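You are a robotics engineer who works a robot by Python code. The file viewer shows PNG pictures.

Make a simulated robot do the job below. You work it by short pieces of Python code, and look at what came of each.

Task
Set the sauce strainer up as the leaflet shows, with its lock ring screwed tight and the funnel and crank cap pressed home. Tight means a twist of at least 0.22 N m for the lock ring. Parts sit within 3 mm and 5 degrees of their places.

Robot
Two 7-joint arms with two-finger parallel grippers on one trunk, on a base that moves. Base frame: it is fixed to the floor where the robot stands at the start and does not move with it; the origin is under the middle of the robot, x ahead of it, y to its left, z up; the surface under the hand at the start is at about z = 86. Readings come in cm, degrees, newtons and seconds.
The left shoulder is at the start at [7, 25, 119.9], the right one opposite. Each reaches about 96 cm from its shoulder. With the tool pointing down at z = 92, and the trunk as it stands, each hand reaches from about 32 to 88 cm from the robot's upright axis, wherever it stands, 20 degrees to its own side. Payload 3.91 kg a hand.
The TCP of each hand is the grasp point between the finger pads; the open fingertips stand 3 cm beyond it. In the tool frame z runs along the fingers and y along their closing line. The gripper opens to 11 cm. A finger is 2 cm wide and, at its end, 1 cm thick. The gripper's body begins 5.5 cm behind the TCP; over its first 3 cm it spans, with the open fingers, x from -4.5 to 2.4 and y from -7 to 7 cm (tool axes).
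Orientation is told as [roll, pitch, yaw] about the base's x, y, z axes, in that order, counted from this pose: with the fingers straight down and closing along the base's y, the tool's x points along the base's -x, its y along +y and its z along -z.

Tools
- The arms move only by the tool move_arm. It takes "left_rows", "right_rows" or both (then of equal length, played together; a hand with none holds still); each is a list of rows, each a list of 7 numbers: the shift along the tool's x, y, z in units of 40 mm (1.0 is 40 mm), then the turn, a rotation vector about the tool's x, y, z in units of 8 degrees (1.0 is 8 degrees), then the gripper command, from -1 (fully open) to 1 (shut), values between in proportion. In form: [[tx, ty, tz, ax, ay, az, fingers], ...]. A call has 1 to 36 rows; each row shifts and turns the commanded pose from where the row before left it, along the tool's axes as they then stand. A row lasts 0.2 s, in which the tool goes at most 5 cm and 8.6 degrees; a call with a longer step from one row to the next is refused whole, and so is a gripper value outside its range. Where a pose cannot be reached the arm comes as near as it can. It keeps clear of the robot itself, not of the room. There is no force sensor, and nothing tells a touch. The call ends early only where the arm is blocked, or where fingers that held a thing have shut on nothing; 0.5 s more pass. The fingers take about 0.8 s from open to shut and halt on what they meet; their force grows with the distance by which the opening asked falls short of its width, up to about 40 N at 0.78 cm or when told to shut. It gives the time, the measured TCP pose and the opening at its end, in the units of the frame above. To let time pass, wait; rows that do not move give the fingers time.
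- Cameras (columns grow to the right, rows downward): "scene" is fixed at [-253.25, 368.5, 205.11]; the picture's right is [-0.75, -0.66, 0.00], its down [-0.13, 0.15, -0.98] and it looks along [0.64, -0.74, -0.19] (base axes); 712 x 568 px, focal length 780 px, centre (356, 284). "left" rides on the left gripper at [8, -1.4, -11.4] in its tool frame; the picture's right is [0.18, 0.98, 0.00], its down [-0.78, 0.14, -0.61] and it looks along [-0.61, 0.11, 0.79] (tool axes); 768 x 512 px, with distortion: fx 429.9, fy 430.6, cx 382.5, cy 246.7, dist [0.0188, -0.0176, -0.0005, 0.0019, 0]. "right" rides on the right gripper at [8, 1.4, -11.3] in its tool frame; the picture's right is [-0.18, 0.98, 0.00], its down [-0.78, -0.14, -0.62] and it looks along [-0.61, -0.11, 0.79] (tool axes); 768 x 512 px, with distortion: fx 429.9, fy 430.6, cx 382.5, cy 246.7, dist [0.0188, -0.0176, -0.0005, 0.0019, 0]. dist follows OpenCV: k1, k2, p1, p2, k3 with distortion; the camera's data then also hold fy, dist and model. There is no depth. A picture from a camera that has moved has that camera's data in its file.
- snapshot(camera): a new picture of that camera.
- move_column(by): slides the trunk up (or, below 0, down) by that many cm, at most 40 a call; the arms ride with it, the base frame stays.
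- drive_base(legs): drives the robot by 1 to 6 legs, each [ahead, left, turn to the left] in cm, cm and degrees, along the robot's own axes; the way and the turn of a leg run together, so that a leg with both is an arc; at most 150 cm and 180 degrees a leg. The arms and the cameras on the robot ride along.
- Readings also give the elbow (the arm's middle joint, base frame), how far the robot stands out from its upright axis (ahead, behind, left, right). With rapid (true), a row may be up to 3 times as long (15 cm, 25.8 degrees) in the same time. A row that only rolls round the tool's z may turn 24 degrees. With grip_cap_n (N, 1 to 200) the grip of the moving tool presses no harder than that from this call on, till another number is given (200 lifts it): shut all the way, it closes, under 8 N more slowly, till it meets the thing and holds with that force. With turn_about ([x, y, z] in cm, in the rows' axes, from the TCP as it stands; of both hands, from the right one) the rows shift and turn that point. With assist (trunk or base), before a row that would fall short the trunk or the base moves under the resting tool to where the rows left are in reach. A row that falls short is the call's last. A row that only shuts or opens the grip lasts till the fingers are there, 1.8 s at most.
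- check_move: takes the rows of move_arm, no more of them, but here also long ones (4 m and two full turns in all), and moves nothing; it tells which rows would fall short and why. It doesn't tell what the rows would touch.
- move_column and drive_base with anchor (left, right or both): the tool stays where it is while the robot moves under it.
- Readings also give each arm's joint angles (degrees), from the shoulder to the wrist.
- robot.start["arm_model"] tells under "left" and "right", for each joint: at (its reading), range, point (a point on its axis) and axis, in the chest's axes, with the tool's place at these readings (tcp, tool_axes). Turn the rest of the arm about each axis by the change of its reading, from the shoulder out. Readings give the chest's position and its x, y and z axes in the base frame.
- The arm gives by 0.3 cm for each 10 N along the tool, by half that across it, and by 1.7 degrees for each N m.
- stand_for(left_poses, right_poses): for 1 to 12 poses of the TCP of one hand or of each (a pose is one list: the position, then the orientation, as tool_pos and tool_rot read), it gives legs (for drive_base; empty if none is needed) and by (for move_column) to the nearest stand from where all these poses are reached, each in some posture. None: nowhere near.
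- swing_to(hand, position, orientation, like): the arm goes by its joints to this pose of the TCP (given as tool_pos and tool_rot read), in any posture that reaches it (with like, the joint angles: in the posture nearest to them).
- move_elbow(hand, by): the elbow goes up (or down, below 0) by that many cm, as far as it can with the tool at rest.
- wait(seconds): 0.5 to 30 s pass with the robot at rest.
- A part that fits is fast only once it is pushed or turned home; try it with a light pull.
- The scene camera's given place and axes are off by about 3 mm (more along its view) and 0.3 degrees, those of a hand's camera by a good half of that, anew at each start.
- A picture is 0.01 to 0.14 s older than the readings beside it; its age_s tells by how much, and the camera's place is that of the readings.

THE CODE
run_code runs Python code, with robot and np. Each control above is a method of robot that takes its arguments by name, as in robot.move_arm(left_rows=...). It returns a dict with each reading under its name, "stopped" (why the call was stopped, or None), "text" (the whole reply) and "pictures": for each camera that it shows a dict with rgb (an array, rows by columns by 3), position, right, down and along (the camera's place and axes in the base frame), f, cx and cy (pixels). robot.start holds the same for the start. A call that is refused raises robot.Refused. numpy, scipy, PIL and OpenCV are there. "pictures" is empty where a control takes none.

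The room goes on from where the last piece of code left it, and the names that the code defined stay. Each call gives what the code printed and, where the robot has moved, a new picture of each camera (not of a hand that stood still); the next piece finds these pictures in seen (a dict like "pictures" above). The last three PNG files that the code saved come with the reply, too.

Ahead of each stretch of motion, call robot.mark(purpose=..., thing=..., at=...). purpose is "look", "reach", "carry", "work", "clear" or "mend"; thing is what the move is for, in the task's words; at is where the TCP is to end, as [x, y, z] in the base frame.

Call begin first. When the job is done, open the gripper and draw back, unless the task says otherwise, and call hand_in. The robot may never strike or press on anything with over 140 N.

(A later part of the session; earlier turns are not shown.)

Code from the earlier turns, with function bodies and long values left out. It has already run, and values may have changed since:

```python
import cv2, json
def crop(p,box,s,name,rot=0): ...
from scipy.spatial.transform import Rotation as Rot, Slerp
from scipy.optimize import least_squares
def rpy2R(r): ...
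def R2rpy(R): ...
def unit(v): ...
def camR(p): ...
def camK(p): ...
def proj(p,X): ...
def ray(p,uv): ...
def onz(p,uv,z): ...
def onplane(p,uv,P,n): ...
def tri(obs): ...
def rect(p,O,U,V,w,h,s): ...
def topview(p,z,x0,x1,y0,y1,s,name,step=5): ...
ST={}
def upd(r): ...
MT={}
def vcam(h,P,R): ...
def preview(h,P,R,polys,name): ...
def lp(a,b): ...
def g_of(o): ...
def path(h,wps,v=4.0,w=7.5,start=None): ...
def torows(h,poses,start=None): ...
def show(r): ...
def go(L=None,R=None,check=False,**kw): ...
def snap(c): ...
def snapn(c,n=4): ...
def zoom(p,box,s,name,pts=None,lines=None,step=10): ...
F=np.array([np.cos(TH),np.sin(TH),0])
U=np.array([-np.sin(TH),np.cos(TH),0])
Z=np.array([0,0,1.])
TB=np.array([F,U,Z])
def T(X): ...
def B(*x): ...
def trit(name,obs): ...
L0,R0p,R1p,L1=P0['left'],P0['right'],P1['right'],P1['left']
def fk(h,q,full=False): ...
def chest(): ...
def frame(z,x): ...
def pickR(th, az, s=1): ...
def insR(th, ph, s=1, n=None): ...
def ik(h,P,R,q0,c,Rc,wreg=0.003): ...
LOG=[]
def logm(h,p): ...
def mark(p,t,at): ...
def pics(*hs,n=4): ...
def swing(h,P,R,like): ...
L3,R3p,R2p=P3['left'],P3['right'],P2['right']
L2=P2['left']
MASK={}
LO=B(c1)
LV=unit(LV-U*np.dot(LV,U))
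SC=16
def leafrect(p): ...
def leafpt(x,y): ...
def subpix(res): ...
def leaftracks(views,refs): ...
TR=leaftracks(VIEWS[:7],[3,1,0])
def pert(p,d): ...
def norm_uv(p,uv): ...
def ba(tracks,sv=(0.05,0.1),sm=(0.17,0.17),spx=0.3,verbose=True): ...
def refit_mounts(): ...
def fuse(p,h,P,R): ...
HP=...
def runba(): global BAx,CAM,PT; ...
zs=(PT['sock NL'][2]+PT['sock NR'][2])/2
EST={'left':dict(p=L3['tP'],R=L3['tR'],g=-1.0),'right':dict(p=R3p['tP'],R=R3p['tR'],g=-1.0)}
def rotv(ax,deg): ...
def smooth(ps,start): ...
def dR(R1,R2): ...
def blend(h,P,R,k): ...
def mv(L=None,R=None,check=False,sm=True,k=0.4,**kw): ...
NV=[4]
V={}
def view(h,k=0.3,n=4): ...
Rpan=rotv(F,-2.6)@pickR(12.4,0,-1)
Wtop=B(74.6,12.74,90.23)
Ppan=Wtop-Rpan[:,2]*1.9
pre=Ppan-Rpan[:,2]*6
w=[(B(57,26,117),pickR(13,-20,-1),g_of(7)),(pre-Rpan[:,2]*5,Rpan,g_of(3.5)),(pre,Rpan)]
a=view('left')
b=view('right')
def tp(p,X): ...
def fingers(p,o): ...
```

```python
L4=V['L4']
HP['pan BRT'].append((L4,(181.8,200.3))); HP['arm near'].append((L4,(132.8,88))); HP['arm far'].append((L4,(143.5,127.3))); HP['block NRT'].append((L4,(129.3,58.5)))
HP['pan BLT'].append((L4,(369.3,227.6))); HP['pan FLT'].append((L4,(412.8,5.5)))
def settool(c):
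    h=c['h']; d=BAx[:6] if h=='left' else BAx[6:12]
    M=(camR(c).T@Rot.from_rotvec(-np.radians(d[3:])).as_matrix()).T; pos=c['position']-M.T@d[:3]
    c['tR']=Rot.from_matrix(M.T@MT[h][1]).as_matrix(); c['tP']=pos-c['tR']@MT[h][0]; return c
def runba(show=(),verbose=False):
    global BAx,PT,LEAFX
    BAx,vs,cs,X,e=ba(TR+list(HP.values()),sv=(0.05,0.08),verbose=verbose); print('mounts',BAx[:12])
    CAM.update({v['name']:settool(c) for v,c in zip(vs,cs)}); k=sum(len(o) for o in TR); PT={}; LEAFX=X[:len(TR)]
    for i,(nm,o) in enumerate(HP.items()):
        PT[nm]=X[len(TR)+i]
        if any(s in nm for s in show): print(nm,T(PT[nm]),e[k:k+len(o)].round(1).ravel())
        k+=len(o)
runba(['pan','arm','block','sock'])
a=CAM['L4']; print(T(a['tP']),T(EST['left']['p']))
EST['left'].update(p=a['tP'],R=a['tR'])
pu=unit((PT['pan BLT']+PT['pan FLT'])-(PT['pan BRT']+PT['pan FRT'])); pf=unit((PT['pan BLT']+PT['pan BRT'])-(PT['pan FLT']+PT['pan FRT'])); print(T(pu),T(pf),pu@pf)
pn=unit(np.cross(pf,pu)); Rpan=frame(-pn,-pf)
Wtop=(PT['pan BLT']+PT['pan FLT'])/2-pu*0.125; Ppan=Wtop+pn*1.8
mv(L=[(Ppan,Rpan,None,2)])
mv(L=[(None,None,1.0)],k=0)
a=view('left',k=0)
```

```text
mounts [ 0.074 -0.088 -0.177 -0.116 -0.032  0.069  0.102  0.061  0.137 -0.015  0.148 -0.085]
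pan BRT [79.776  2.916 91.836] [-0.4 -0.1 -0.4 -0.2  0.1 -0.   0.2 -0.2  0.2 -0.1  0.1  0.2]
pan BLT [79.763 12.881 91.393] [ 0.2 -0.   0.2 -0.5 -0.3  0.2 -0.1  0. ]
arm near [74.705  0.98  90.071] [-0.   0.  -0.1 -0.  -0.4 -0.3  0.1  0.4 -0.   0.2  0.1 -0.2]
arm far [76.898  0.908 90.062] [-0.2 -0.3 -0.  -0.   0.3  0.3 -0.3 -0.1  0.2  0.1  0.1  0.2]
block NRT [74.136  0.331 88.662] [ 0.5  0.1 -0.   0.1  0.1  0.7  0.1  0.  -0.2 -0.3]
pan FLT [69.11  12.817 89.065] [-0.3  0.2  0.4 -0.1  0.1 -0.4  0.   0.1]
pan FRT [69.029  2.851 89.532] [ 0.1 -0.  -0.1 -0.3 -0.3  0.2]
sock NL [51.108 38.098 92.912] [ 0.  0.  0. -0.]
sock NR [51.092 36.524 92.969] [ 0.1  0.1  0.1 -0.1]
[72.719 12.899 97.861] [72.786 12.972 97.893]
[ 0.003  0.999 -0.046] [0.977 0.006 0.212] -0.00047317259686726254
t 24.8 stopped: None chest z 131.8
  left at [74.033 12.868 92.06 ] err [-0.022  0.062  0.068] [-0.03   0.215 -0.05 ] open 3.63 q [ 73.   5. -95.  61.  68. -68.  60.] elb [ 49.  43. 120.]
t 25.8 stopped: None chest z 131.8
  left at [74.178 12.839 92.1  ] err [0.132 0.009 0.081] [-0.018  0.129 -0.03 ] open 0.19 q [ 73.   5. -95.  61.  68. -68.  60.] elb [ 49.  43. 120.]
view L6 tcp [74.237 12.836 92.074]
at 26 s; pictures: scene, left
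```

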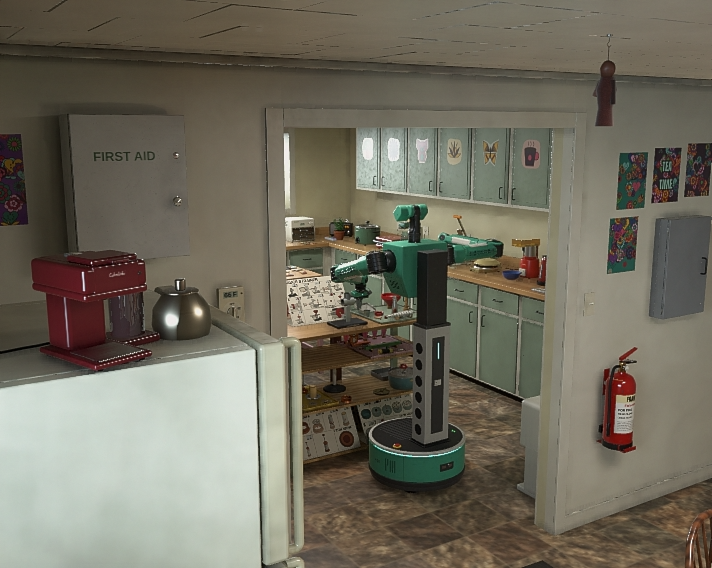

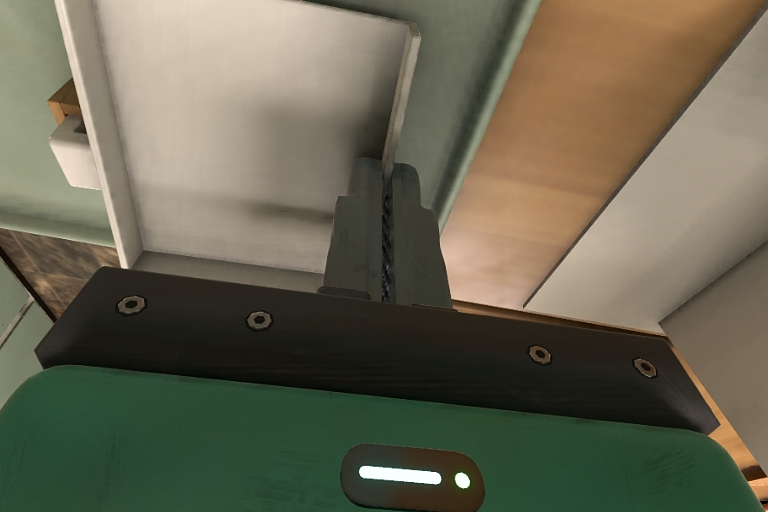

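```python
from scipy.ndimage import map_coordinates, gaussian_filter1d
def basis(n):
    n=unit(n); e1=unit(np.cross(n,Z)) if abs(n[2])<0.9 else unit(F-n*(F@n)); e2=np.cross(e1,n) if abs(n[2])<0.9 else np.cross(n,e1)
    return e1,e2   # for n=U: F,Z ; for n=Z: F,U
def circ(c,n,r,ang=None):
    ang=np.arange(0,361,5) if ang is None else np.array(ang); e1,e2=basis(n); t=np.radians(ang)
    return np.array(c)+r*(np.outer(np.cos(t),e1)+np.outer(np.sin(t),e2))
def edges(p,X,X2,rng=2.5,pol=0,col=None,thr=2.0):
    """X points, X2 points just beside them along the curve. returns px, normals, ok"""
    q=proj(p,X); t=proj(p,X2)-q; t/=np.linalg.norm(t,axis=1)[:,None]; n=np.stack([t[:,1],-t[:,0]],1)
    return edges_px(p,q,n,rng,pol,col,thr)
def edges_px(p,q,n,rng,pol,col,thr):
    t=np.stack([-n[:,1],n[:,0]],1)
    s=np.arange(-rng-1.5,rng+1.51,0.125); im=p['rgb'].astype(float); pr=0
    for dt in(-1,0,1):
        g=q[:,None]+s[None,:,None]*n[:,None]+dt*t[:,None]
        pr=pr+np.stack([map_coordinates(im[...,c],[g[...,1],g[...,0]],order=1) for c in range(3)],-1)/3
    d=gaussian_filter1d(pr,4,axis=1,order=1)*8
    if col is not None: m=d@unit(col)*(pol if pol else 1)
    elif pol: m=d.mean(-1)*pol
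    else: m=np.linalg.norm(d,axis=-1)/1.73
    m=m[:,12:-12]; s=s[12:-12]; i=m.argmax(1); ok=(m.max(1)>thr)&(i>0)&(i<len(s)-1)&(q[:,0]>3)&(q[:,0]<764)&(q[:,1]>3)&(q[:,1]<508)
    return q+s[i][:,None]*n,n,ok
def fit(model,x0,rngs=(3,2,1.2),prior=None,verbose=True):
    """model(x)-> list of (pic, X, X2, Xout, pol[,col]); Xout: points to the 'outer' side; pol=+1 if outer side brighter"""
    x=np.array(x0,float)
    for rg in rngs:
        E=[]
        for it in model(x):
            p,X,X2,Xo,pol=it[:5]; col=it[5] if len(it)>5 else None
            q=proj(p,X); t=proj(p,X2)-q; t/=np.linalg.norm(t,axis=1)[:,None]; n=np.stack([t[:,1],-t[:,0]],1); n*=np.sign(np.sum(n*(proj(p,Xo)-q),1))[:,None]
            E.append(edges_px(p,q,n,rg,pol,col,2.0))
        def parts(x): return [np.sum((proj(it[0],it[1])-e)*n,1)[ok] for it,(e,n,ok) in zip(model(x),E)]
        def res(x):
            r=np.concatenate(parts(x))/0.35; r=np.sign(r)*np.sqrt(np.log1p(r*r))
            return np.r_[r,prior(x)] if prior else r
        s=least_squares(res,x); x=s.x
    sd=np.sqrt(np.abs(np.diag(np.linalg.pinv(s.jac.T@s.jac))))
    if verbose: print('fit',x,'\n sd',sd,'\n ',[(len(r),round(float(np.median(r)),2),round(float(np.median(np.abs(r))),2)) if len(r) else 0 for r in parts(x)])
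    return x
def arc(p,c,n,r,a0,a1,pol=0,col=None,st=6):
    ang=np.arange(a0,a1+.01,st); return (p,circ(c,n,r,ang),circ(c,n,r,ang+1),circ(c,n,r*1.02,ang),pol,col)
def seg(p,A,Bq,out,pol=0,col=None,n=15):
    t=np.linspace(0,1,n)[:,None]; X=A+(Bq-A)*t; return (p,X,X+unit(Bq-A)*.02,X+unit(out)*.02,pol,col)
def sil(p,c,n,s0,s1,r0,r1,side,pol=0,col=None,N=12):
    """silhouette line of a cone about the axis c+s n; side=+-1"""
    n=unit(n); v=p['position']-c; h=v@n; w=v-h*n; D=np.linalg.norm(w); w/=D; k=(r1-r0)/(s1-s0); cs=np.clip((r0+k*(h-s0))/D,-1,1)
    d=w*cs+side*np.cross(n,w)*np.sqrt(1-cs*cs); return seg(p,c+s0*n+r0*d,c+s1*n+r1*d,d,pol,col,N)
def draw(model,x,p,box,s,name,extra=[],**kw): zoom(p,box,s,name,lines=[it[1] for it in model(x) if it[0]['name']==p['name']]+extra,**kw)
l0,l3=CAM['L0'],CAM['L3']
th=trit('throat',[(l0,(383.3,203.6)),(l3,(309.8,241))]); mo=T(onplane(l3,(341,175),B(th),F)); print(mo)
def strain(x):
    a,bm,z,ro,ri,bt,zt,rto,rti,be,bb,rb,yaw=x; n=rotv(Z,yaw)@U; M=B(a,bm,z); ax=lambda b:M+n*(b-bm); Tt=ax(bt)+Z*(zt-z)
    return [arc(l0,Tt,Z,rto,130,230,-1),arc(l0,Tt,Z,rto,-100,-50,-1),arc(l0,Tt,Z,rto,10,40,-1),arc(l3,Tt,Z,rto,60,200,-1),arc(l3,Tt,Z,rto,-20,20,0),
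      arc(l0,Tt-Z*.15,Z,rti,0,354,1),arc(l3,Tt-Z*.15,Z,rti,0,354,1),arc(l3,M-n*.15,n,ri,-150,0,1),arc(l3,M,n,ro,-50,120,0),
      arc(l0,M,n,ro,60,190,0),arc(l0,ax(be),n,ro,70,160,0),arc(l0,ax(bb),n,rb,70,160,0),
      sil(l0,M,n,-6,-.3,ro,ro,1),sil(l0,M,n,-6.8,-5.3,ro,ro,-1),sil(l3,M,n,-2,-.3,ro,ro,1),sil(l3,M,n,-6.5,-3.5,ro,ro,-1),sil(l0,M,n,-8.8,-7.6,rb,rb,1),sil(l0,M,n,-8.8,-7.6,rb,rb,-1)]
x0=[th[0],mo[1],mo[2],2.5,2.0,th[1],th[2],2.1,1.7,mo[1]-7,mo[1]-9,1.3,0]
xs=fit(strain,x0)
draw(strain,xs,l0,(315,125,440,235),9,'a.png'); draw(strain,xs,l3,(265,140,385,270),8,'b.png')
```

```text
throat [ 52.681  34.833 106.339] [array([-0.1,  0.2]), array([-0.2, -0.2])]
[ 52.681  38.216 101.069]
code21:32: RuntimeWarning: invalid value encountered in divide
  q=proj(p,X); t=proj(p,X2)-q; t/=np.linalg.norm(t,axis=1)[:,None]; n=np.stack([t[:,1],-t[:,0]],1); n*=np.sign(np.sum(n*(proj(p,Xo)-q),1))[:,None]
fit [ 5.272e+01  3.833e+01  1.009e+02  2.494e+00  2.046e+00  3.484e+01  1.065e+02  2.094e+00  1.653e+00  1.061e+12  2.905e+01  1.252e+00 -7.187e-01] 
 sd [0.01  0.007 0.011 0.007 0.016 0.006 0.007 0.006 0.005 0.    0.009 0.009 0.118] 
  [(17, -0.31, 0.31), (9, 0.13, 0.13), (6, -0.05, 0.12), (24, 0.07, 0.08), (7, -0.21, 0.21), (49, -0.29, 0.33), (57, 0.22, 0.31), (26, -0.06, 0.2), (29, 0.14, 0.14), (22, -0.03, 0.16), 0, (15, -0.03, 0.09), (7, -0.71, 0.71), (12, -0.2, 0.2), (6, -1.09, 1.09), (12, 0.05, 0.05), (12, -0.01, 0.25), (9, 0.06, 0.06)]
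at 26 s; pictures: a.png, b.png
```

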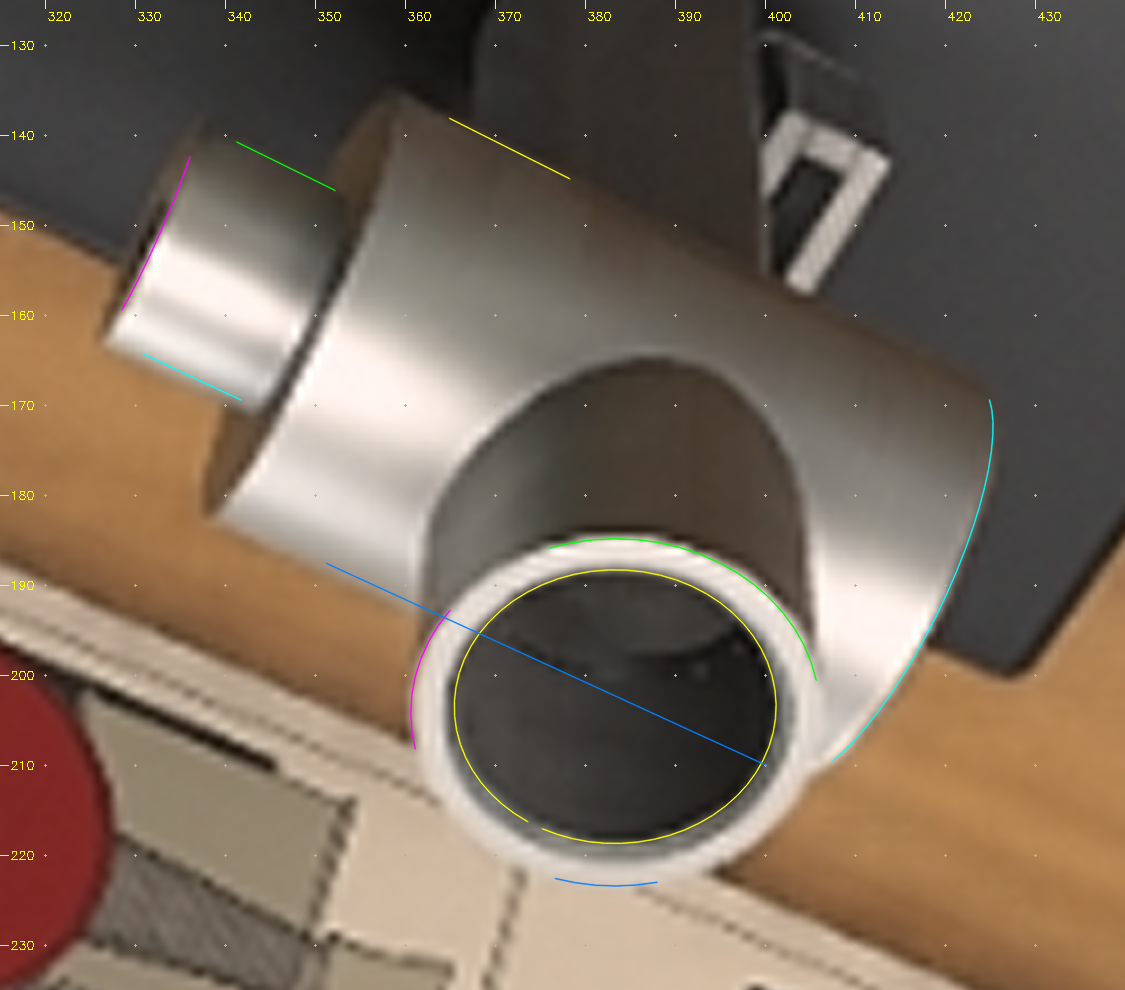

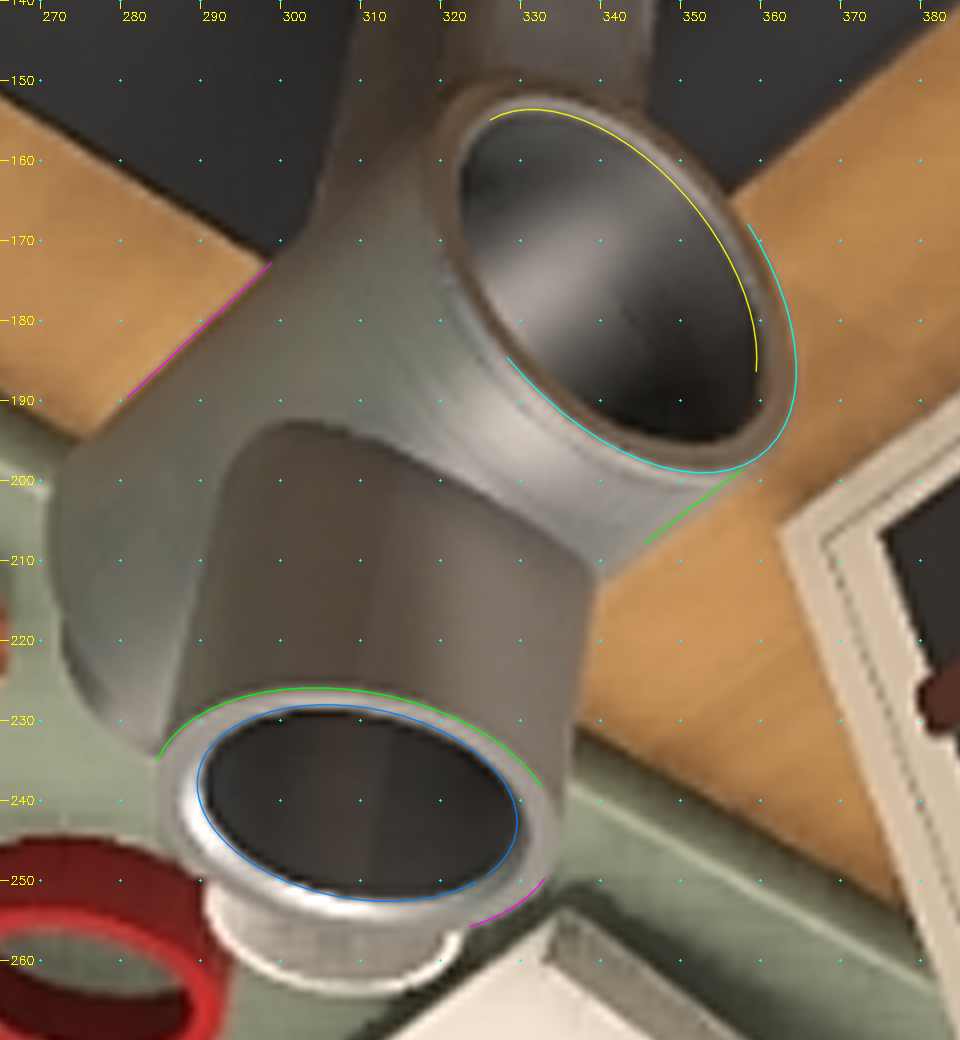

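```python
_fit=fit
def fit(model,x0,rngs=(3,2,1.2),prior=None,verbose=True,sig=2.0):
    x0=np.array(x0,float); return _fit(model,x0,rngs,(lambda x:np.r_[(x-x0)/sig,prior(x) if prior else []]),verbose)
tz=unit(np.cross(F,pu)); tz=unit(tz); print(T(tz))
Rp0=frame(tz,F+U*0.003)   # pan frame as it hangs (x=F,y=U,z=up)
tong_top=(PT['arm near']+PT['arm far'])/2+Rp0[:,1]*0.3
g=EST['left']; pan_in=(g['R'].T@(tong_top-g['p']), g['R'].T@Rp0); print(pan_in[0])
def toolfor(inh,P,Rpart): R=Rpart@inh[1].T; return np.array(P)-R@inh[0],R
RT=TB.T.copy()
Pq,Rq=toolfor(pan_in,B(52.72,40.3,97.3),RT); print(T(Pq))
p0=g['p'].copy()
w=[(p0+tz*3.2,None,None,0.8),(p0+Z*11-F*1.5,Rq),(B(60,22,115),Rq),(B(52,42,116),Rq),(B(51.2,54,114),Rq),(Pq+Z*5+U*1,Rq),(Pq,Rq,None,2)]
mv(L=w,check=True)
mark('carry','juice pan',Pq-U*3-Z*3)
mv(L=w); a=view('left')
```

```text
[-0.     0.046  0.999]
[ -1.238 -11.477   2.817]
[51.    51.79  99.793]
29 rows: every row is in reach
t 32.5 stopped: None chest z 131.68
  left at [50.897 52.008 99.83 ] err [-0.103  0.218  0.037] [ 0.202 -0.07   0.151] open 0.19 q [ 75.  73. -95. 124.  64. -69.  54.] elb [ 23.  79. 128.]
view L7 tcp [50.851 51.934 99.888]
at 33 s; pictures: scene, left
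```

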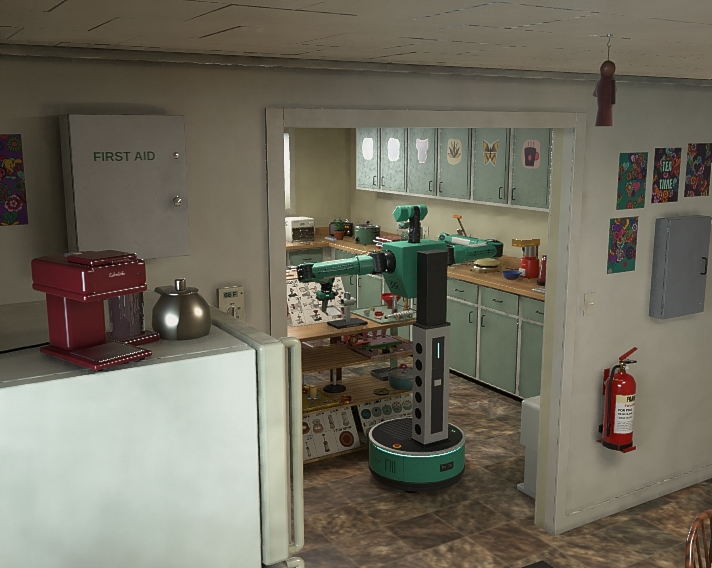

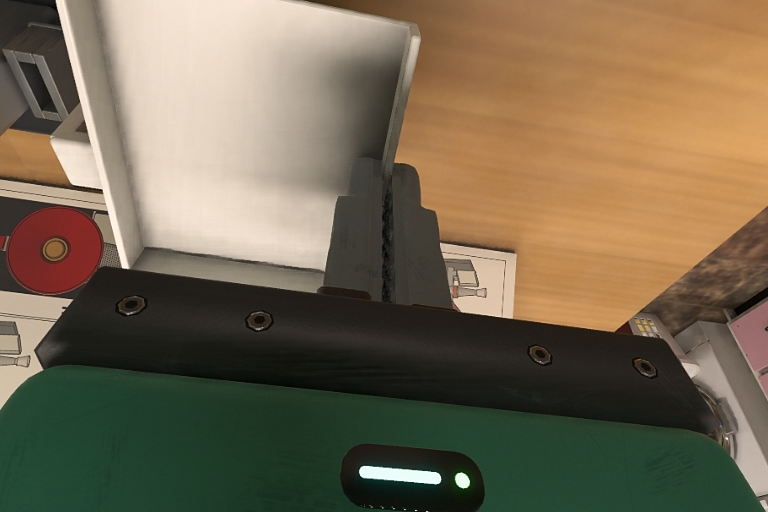

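```python
def box(c,R,hx,hy,z0,z1):
    o=[]
    for z in(z0,z1): o.append(c+np.array([[hx,hy,z],[-hx,hy,z],[-hx,-hy,z],[hx,-hy,z],[hx,hy,z]])@R.T)
    for sx in(1,-1):
        for sy in(1,-1): o.append(c+np.array([[sx*hx,sy*hy,z0],[sx*hx,sy*hy,z1]])@R.T)
    return o
def inview(p,inh): return p['tP']+p['tR']@inh[0],p['tR']@inh[1]
panpts=np.array([Rp0.T@(PT[k]-tong_top) for k in('pan BRT','pan BLT','pan FLT','pan FRT','arm near','arm far')])
for p,nm in((CAM['L6'],'a.png'),(CAM['L7'],'b.png')):
    c,R=inview(p,pan_in)
    zoom(p,(0,20,150,275),5,nm,pts=c+panpts@R.T,lines=box(c,R,1.1,.3,0,-3.5)+box(B(52.72,37.3,92.93),RT,1.61,.8,0,-2.3)[:1]+box(B(52.72,37.3,92.78),RT,1.16,.35,0,-2.3)[:1])
zoom(p,(330,0,450,180),6,'c.png',pts=c+panpts@R.T)
```

```text
at 33 s; pictures: a.png, b.png, c.png
```

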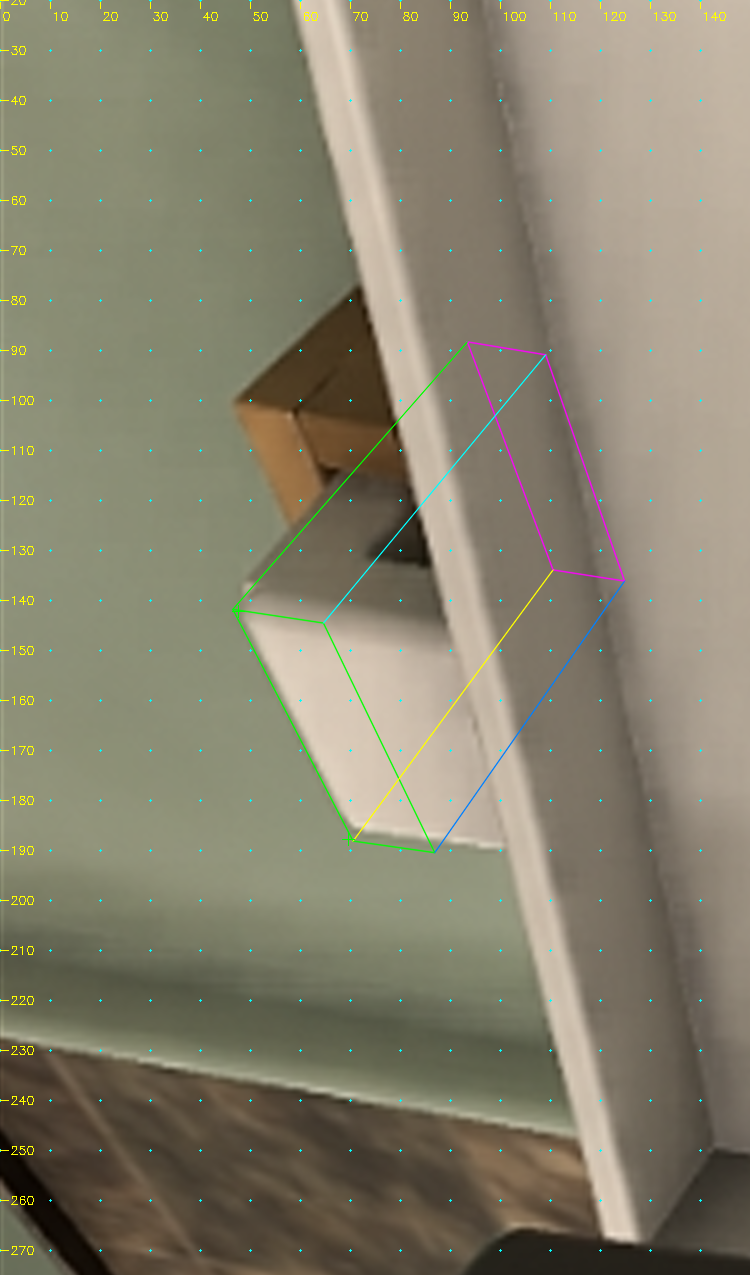

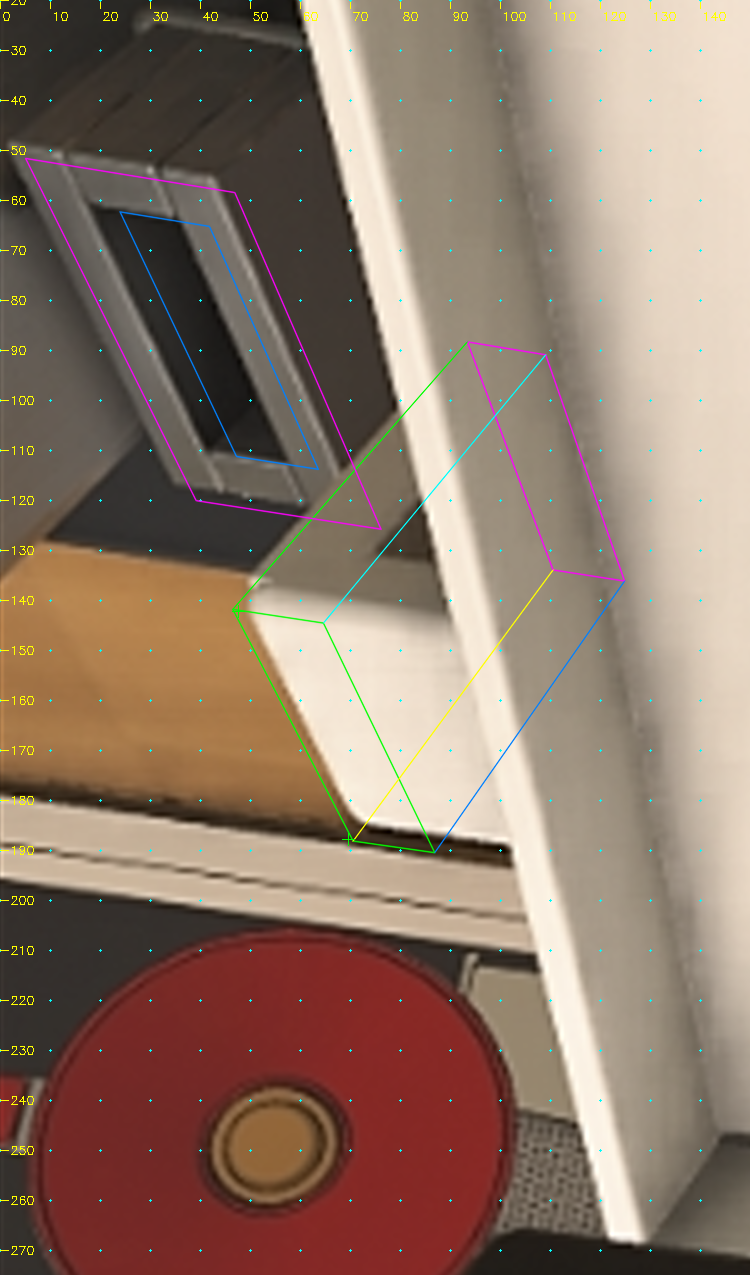

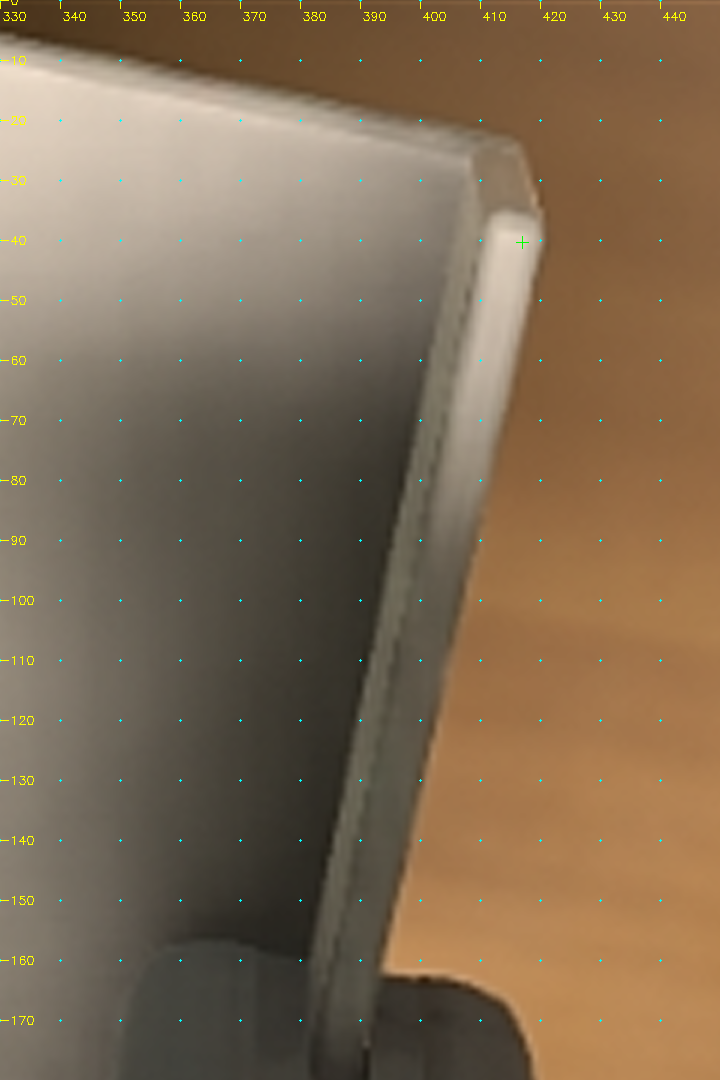

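```python
_LR={}
def addleaf(name,polys=None,holes=None):
    p=V[name]
    if polys is not None:
        m=np.zeros((512,768),np.uint8); [cv2.fillPoly(m,[np.array(q)],255) for q in polys]
    else: m=MASK[p['h']].copy()
    for q in holes or []: cv2.fillPoly(m,[np.array(q)],0)
    p['mask']=m; g2,m2=leafrect(p); g2=cv2.GaussianBlur(g2,(0,0),1.4); W=16;SR=14; n=0
    for o in TR:
        o[:]=[x for x in o if x[0] is not p]
        ref,uv=o[0]
        if ref['name'] not in _LR: _LR[ref['name']]=cv2.GaussianBlur(leafrect(ref)[0],(0,0),1.2)
        X=onplane(ref,uv,LO,np.cross(U,LV))-(LO+U*43+LV*31); xf,yf=-X@U*SC,-X@LV*SC; x,y=int(round(xf)),int(round(yf))
        if x<31 or y<31 or x>g2.shape[1]-32 or y>g2.shape[0]-32 or not m2[y-W-2:y+W+3,x-W-2:x+W+3].all(): continue
        t=cv2.getRectSubPix(_LR[ref['name']],(2*W+1,2*W+1),(float(xf),float(yf)))
        s=subpix(cv2.matchTemplate(g2[y-W-SR:y+W+SR+1,x-W-SR:x+W+SR+1],t,cv2.TM_CCOEFF_NORMED))
        if s and s[2]>0.9: o.append((p,proj(p,leafpt(x+s[0]-SR,y+s[1]-SR))[0])); n+=1
    print(name,'leaflet matches',n)
addleaf('L7',[[(0,150),(45,150),(65,188),(103,192),(118,265),(95,265),(30,350),(40,365),(0,390)],[(443,200),(560,200),(560,318),(452,305)]])
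L6,L7=V['L6'],V['L7']
HP['sock NL'].append((L7,(43.3,55.5))); HP['sock FR']=[(L3,(351.5,136.3)),(L7,(34.8,116.8))]
HP['block NRT'].append((L6,(46,100.2))); HP['arm near'].append((L6,(47.2,140.3))); HP['arm far'].append((L6,(70,185.5)))
runba(['sock','block','arm'],True)
zoom(L6,(380,10,440,70),12,'a.png'); zoom(L7,(0,30,110,200),7,'b.png')
for n in('L6','L7'): print(T(CAM[n]['tP']),T(CAM[n]['est']['p']),T(dR(CAM[n]['tR'],CAM[n]['est']['R'])))
```

```text
L7 leaflet matches 0
cost 33.148559322522274 rms 0.0987715046977164 
 L [ 0.054 -0.09  -0.176 -0.128  0.01   0.009] [0.071 0.09  0.077 0.073 0.071 0.072] 
 R [ 0.089  0.082  0.133 -0.039  0.163 -0.145] [0.095 0.104 0.103 0.1   0.094 0.073]
   L3 [-0.017  0.026 -0.021 -0.047 -0.007 -0.035] 74 0.03
   L1 [-0.039 -0.046  0.024  0.063 -0.005 -0.038] 51 0.08
   L0 [ 0.015  0.001 -0.037 -0.016 -0.023  0.023] 59 0.09
   R0 [ 0.007 -0.005 -0.02   0.031  0.01   0.033] 14 0.12
   R2 [ 0.023  0.007  0.024 -0.029  0.047 -0.011] 25 0.18
   R1 [-0.02   0.004  0.008 -0.021 -0.014 -0.048] 3 0.1
   L2 [ 0.009 -0.002 -0.002  0.005  0.014  0.007] 5 0.02
   R3 [-0.003  0.001 -0.001  0.01  -0.007 -0.005] 9 0.18
   L4 [ 0.012  0.029  0.016 -0.032  0.005  0.034] 6 0.12
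   L6 [-0.007 -0.047 -0.035  0.036 -0.034  0.02 ] 3 0.21
   L7 [ 0.033  0.032  0.04  -0.037  0.053 -0.009] 2 0.05
mounts [ 0.054 -0.09  -0.176 -0.128  0.01   0.009  0.089  0.082  0.133 -0.039  0.163 -0.145]
arm near [74.732  0.988 90.123] [-0.1  0.1 -0.1  0.  -0.4 -0.2  0.2  0.5 -0.   0.3 -0.1 -0.1  0.2 -0.2]
arm far [76.929  0.917 90.082] [-0.1 -0.4 -0.1 -0.1  0.4  0.2 -0.3 -0.2  0.2 -0.   0.2 -0.  -0.1  0.2]
block NRT [74.18   0.341 88.69 ] [ 0.6  0.1 -0.   0.2  0.1  0.7  0.1  0.   0.  -0.2 -0.2 -0.2]
sock NL [51.092 38.057 92.934] [-0.1 -0.  -0.  -0.   0.1  0.1]
sock NR [51.082 36.487 92.992] [ 0.1  0.1  0.  -0.1]
sock FR [54.343 36.357 92.847] [-0.  0.  0.  0.]
[74.177 12.809 92.056] [74.046 12.83  92.019] [-0.019  0.105 -0.075]
[50.9   51.989 99.891] [50.913 51.872 99.849] [ 0.124 -0.051  0.108]
at 33 s; pictures: a.png, b.png
```

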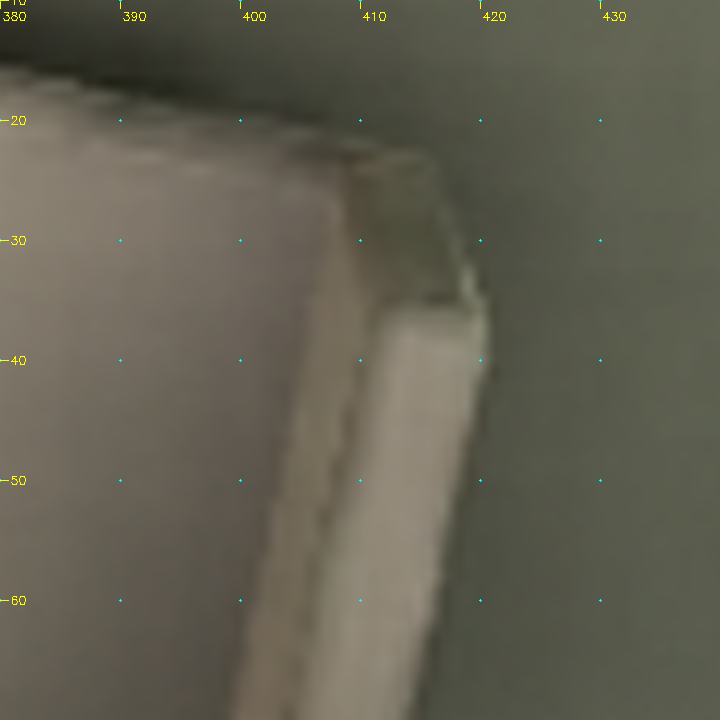

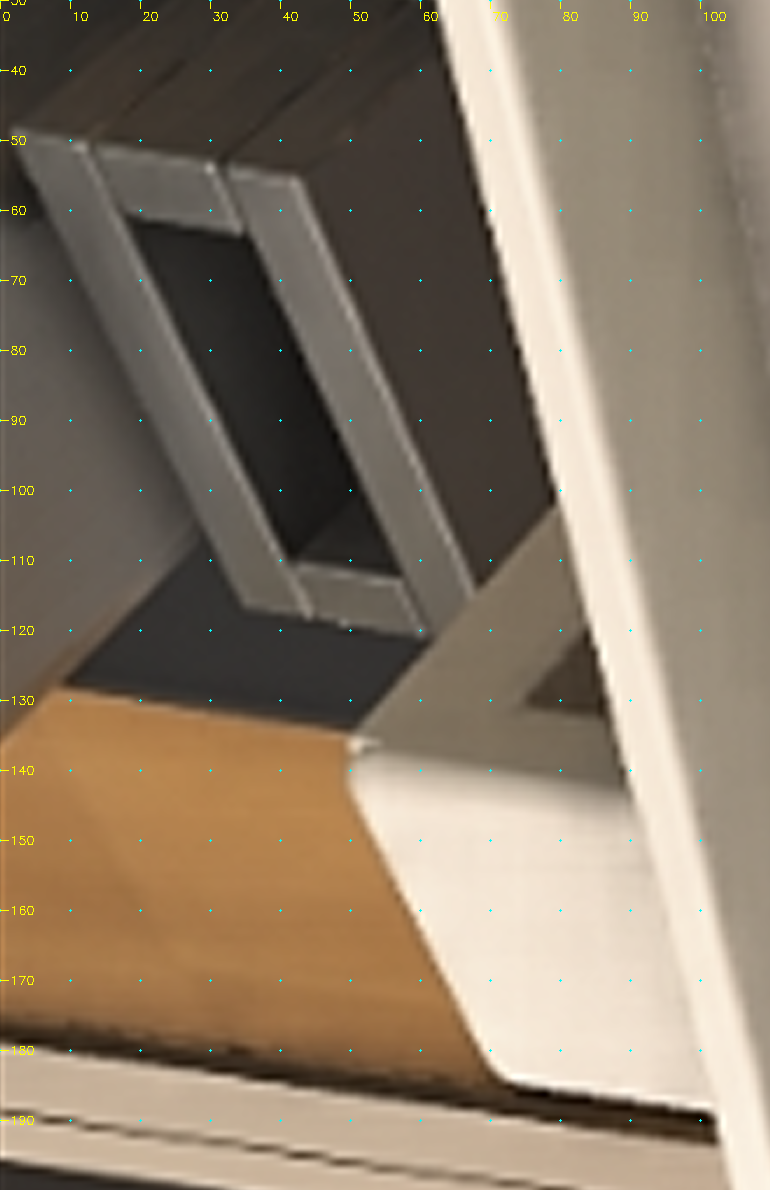

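```python
HP['sock NR'].append((L7,(1.5,48.2))); del HP['sock FR']
HP['slot NL']=[(L7,(35.3,63.4)),(L3,(337,112.8)),(L0,(409,143.7))]; HP['slot NR']=[(L7,(17.2,60.5)),(L3,(332.5,117.4)),(L0,(403.8,141.3))]
HP['slot FL']=[(L7,(57.8,112.7)),(L3,(355.7,127))]; HP['slot FR']=[(L7,(41,110)),(L3,(351,131.2))]
HP['pan FLT'].append((L6,(420.8,36.3)))
runba(['sock','slot','arm','pan'])
l6,l7=CAM['L6'],CAM['L7']
pu=unit((PT['pan BLT']+PT['pan FLT'])-(PT['pan BRT']+PT['pan FRT'])); tz=unit(np.cross(F,pu)); Rp0=frame(tz,F+U*0.003)
tong_top=(PT['arm near']+PT['arm far'])/2+Rp0[:,1]*0.3
# sag of 0.45 deg about the gripped wall
Wg=l6['tP']+l6['tR'][:,2]*2.4; Sg=rotv(F,0.45); tt=Wg+Sg@(tong_top-Wg)
pan_in=(l6['tR'].T@(tt-l6['tP']), l6['tR'].T@Sg@Rp0); print(pan_in[0])
c,R=inview(l7,pan_in); print('tongue top',T(c),'bottom',T(c-R[:,2]*3.5),T(dR(R,RT)))
sl=np.array([T(onz(l7,uv,92.93)) for uv in[(35.3,63.4),(17.2,60.5),(57.8,112.7),(41,110)]]); print(sl,sl.mean(0))
print('near face pts',[T(onplane(l7,uv,c-R[:,0]*1.1,R[:,0])) for uv in[(50.5,135.3),(79.5,102),(74.5,131),(84,119.7)]])
zoom(l7,(0,30,130,200),7,'b.png',lines=box(c,R,1.1,.3,0,-3.5)+box(B(sl.mean(0)),RT,1.16,.35,0,-2.3)[:1])
```

```text
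mounts [ 0.003 -0.077 -0.167 -0.131  0.031  0.015  0.096  0.087  0.145 -0.046  0.157 -0.144]
pan BRT [79.79   2.919 91.903] [-0.5 -0.1 -0.4 -0.2  0.2 -0.   0.2 -0.2  0.2 -0.1  0.1  0.2]
pan BLT [79.765 12.868 91.462] [ 0.2 -0.   0.2 -0.5 -0.2  0.1 -0.1  0. ]
arm near [74.724  0.979 90.158] [-0.1  0.  -0.1  0.  -0.4 -0.2  0.2  0.5  0.   0.3 -0.2 -0.1  0.2 -0.2]
arm far [76.918  0.907 90.114] [-0.1 -0.4 -0.1 -0.1  0.4  0.2 -0.3 -0.2  0.2 -0.   0.1 -0.1 -0.   0.3]
pan FLT [69.128 12.794 89.136] [-0.4  0.2  0.4 -0.1  0.1 -0.4  0.1  0.1 -0.1 -0. ]
pan FRT [69.055  2.84  89.6  ] [ 0.1 -0.1 -0.  -0.3 -0.3  0.2]
sock NL [51.111 38.026 92.949] [ 0.2  0.1  0.  -0.  -0.1 -0.1]
sock NR [51.094 36.45  92.963] [ 0.2 -0.2  0.1 -0.3 -0.2  0.2]
slot NL [51.524 37.571 92.961] [ 0.2 -0.  -0.3  0.1 -0.1  0.2]
slot NR [51.523 36.875 92.973] [ 0.1  0.  -0.1 -0.1 -0.1  0.1]
slot FL [53.929 37.491 92.862] [ 0.1  0.  -0.1  0.1]
slot FR [53.897 36.804 92.898] [ 0.  0. -0.  0.]
[ -1.123 -11.436   2.825]
tongue top [52.555 40.563 97.322] bottom [52.567 40.608 93.823] [ 0.736 -0.189  0.249]
[[51.548 37.538 92.93 ]
 [51.551 36.837 92.93 ]
 [53.873 37.54  92.93 ]
 [53.871 36.831 92.93 ]] [52.711 37.186 92.93 ]
near face pts [array([51.457, 40.266, 97.167]), array([51.464, 40.261, 95.066]), array([51.456, 40.867, 96.754]), array([51.458, 40.873, 96.056])]
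at 33 s; pictures: b.png
```

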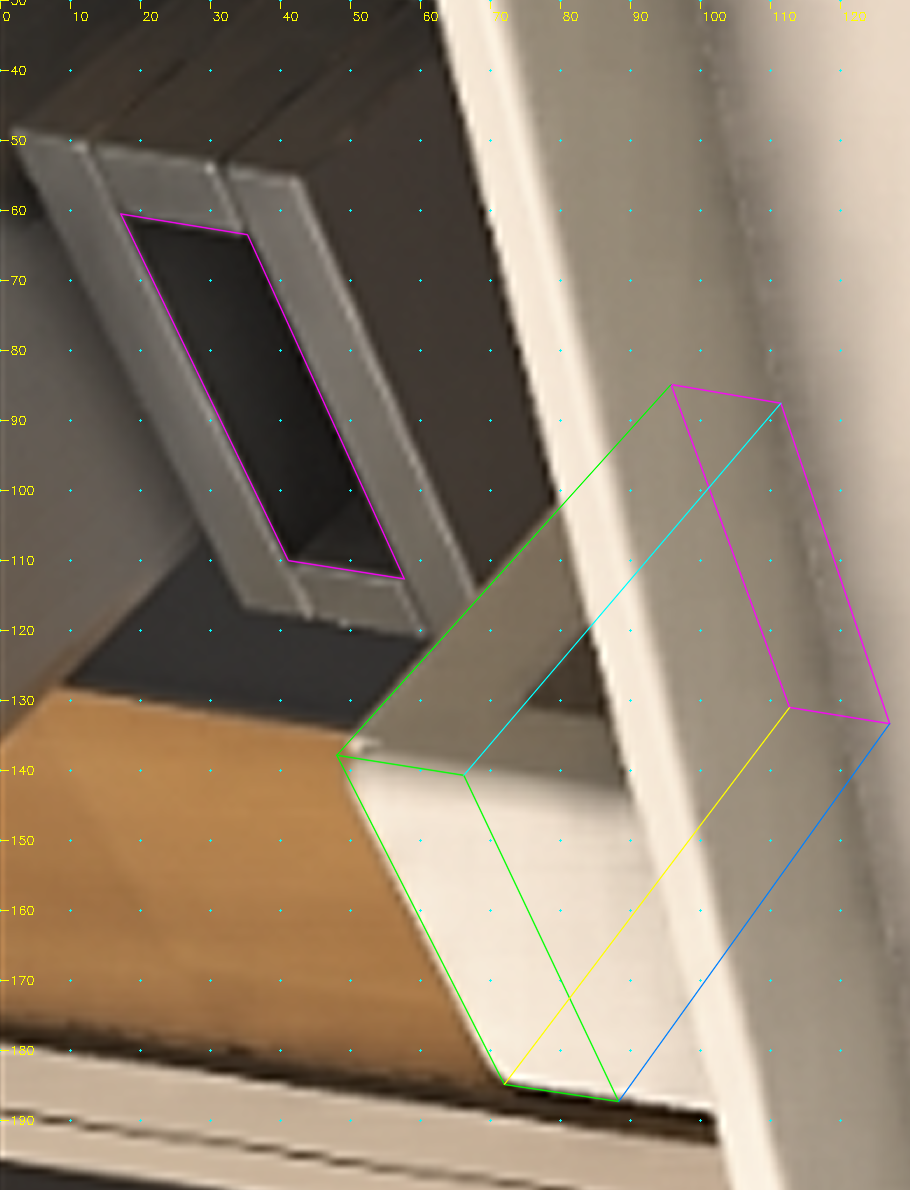

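```python
EST['left'].update(p=l7['tP'],R=l7['tR'])
pan_in=(pan_in[0],l7['tR'].T@rotv(F,-0.4)@R)
Pq,Rq=toolfor(pan_in,B(52.71,37.19,96.7),RT)
mv(L=[(Pq,Rq,None,1.2)],k=0); a=view('left',k=0)
a2=pert(vcam('left',EST['left']['p'],EST['left']['R']),BAx[:6]); a2.update(rgb=a['rgb'],tP=EST['left']['p'],tR=EST['left']['R'])
c,R=inview(a2,pan_in)
zoom(a2,(0,30,130,200),7,'b.png',lines=box(c,R,1.1,.3,0,-3.5)+box(B(52.71,37.187,92.93),RT,1.16,.35,0,-2.3)[:1]+box(B(52.71,37.21,92.93),RT,1.6,.78,0,-2.3)[:1])
```

```text
t 34.0 stopped: None chest z 131.68
  left at [51.307 48.47  99.28 ] err [ 0.193 -0.173  0.07 ] [-0.001  0.223  0.234] open 0.19 q [ 74.  68. -95. 124.  63. -71.  60.] elb [ 25.  78. 127.]
view L8 tcp [51.229 48.446 99.274]
at 34 s; pictures: scene, left, b.png
```

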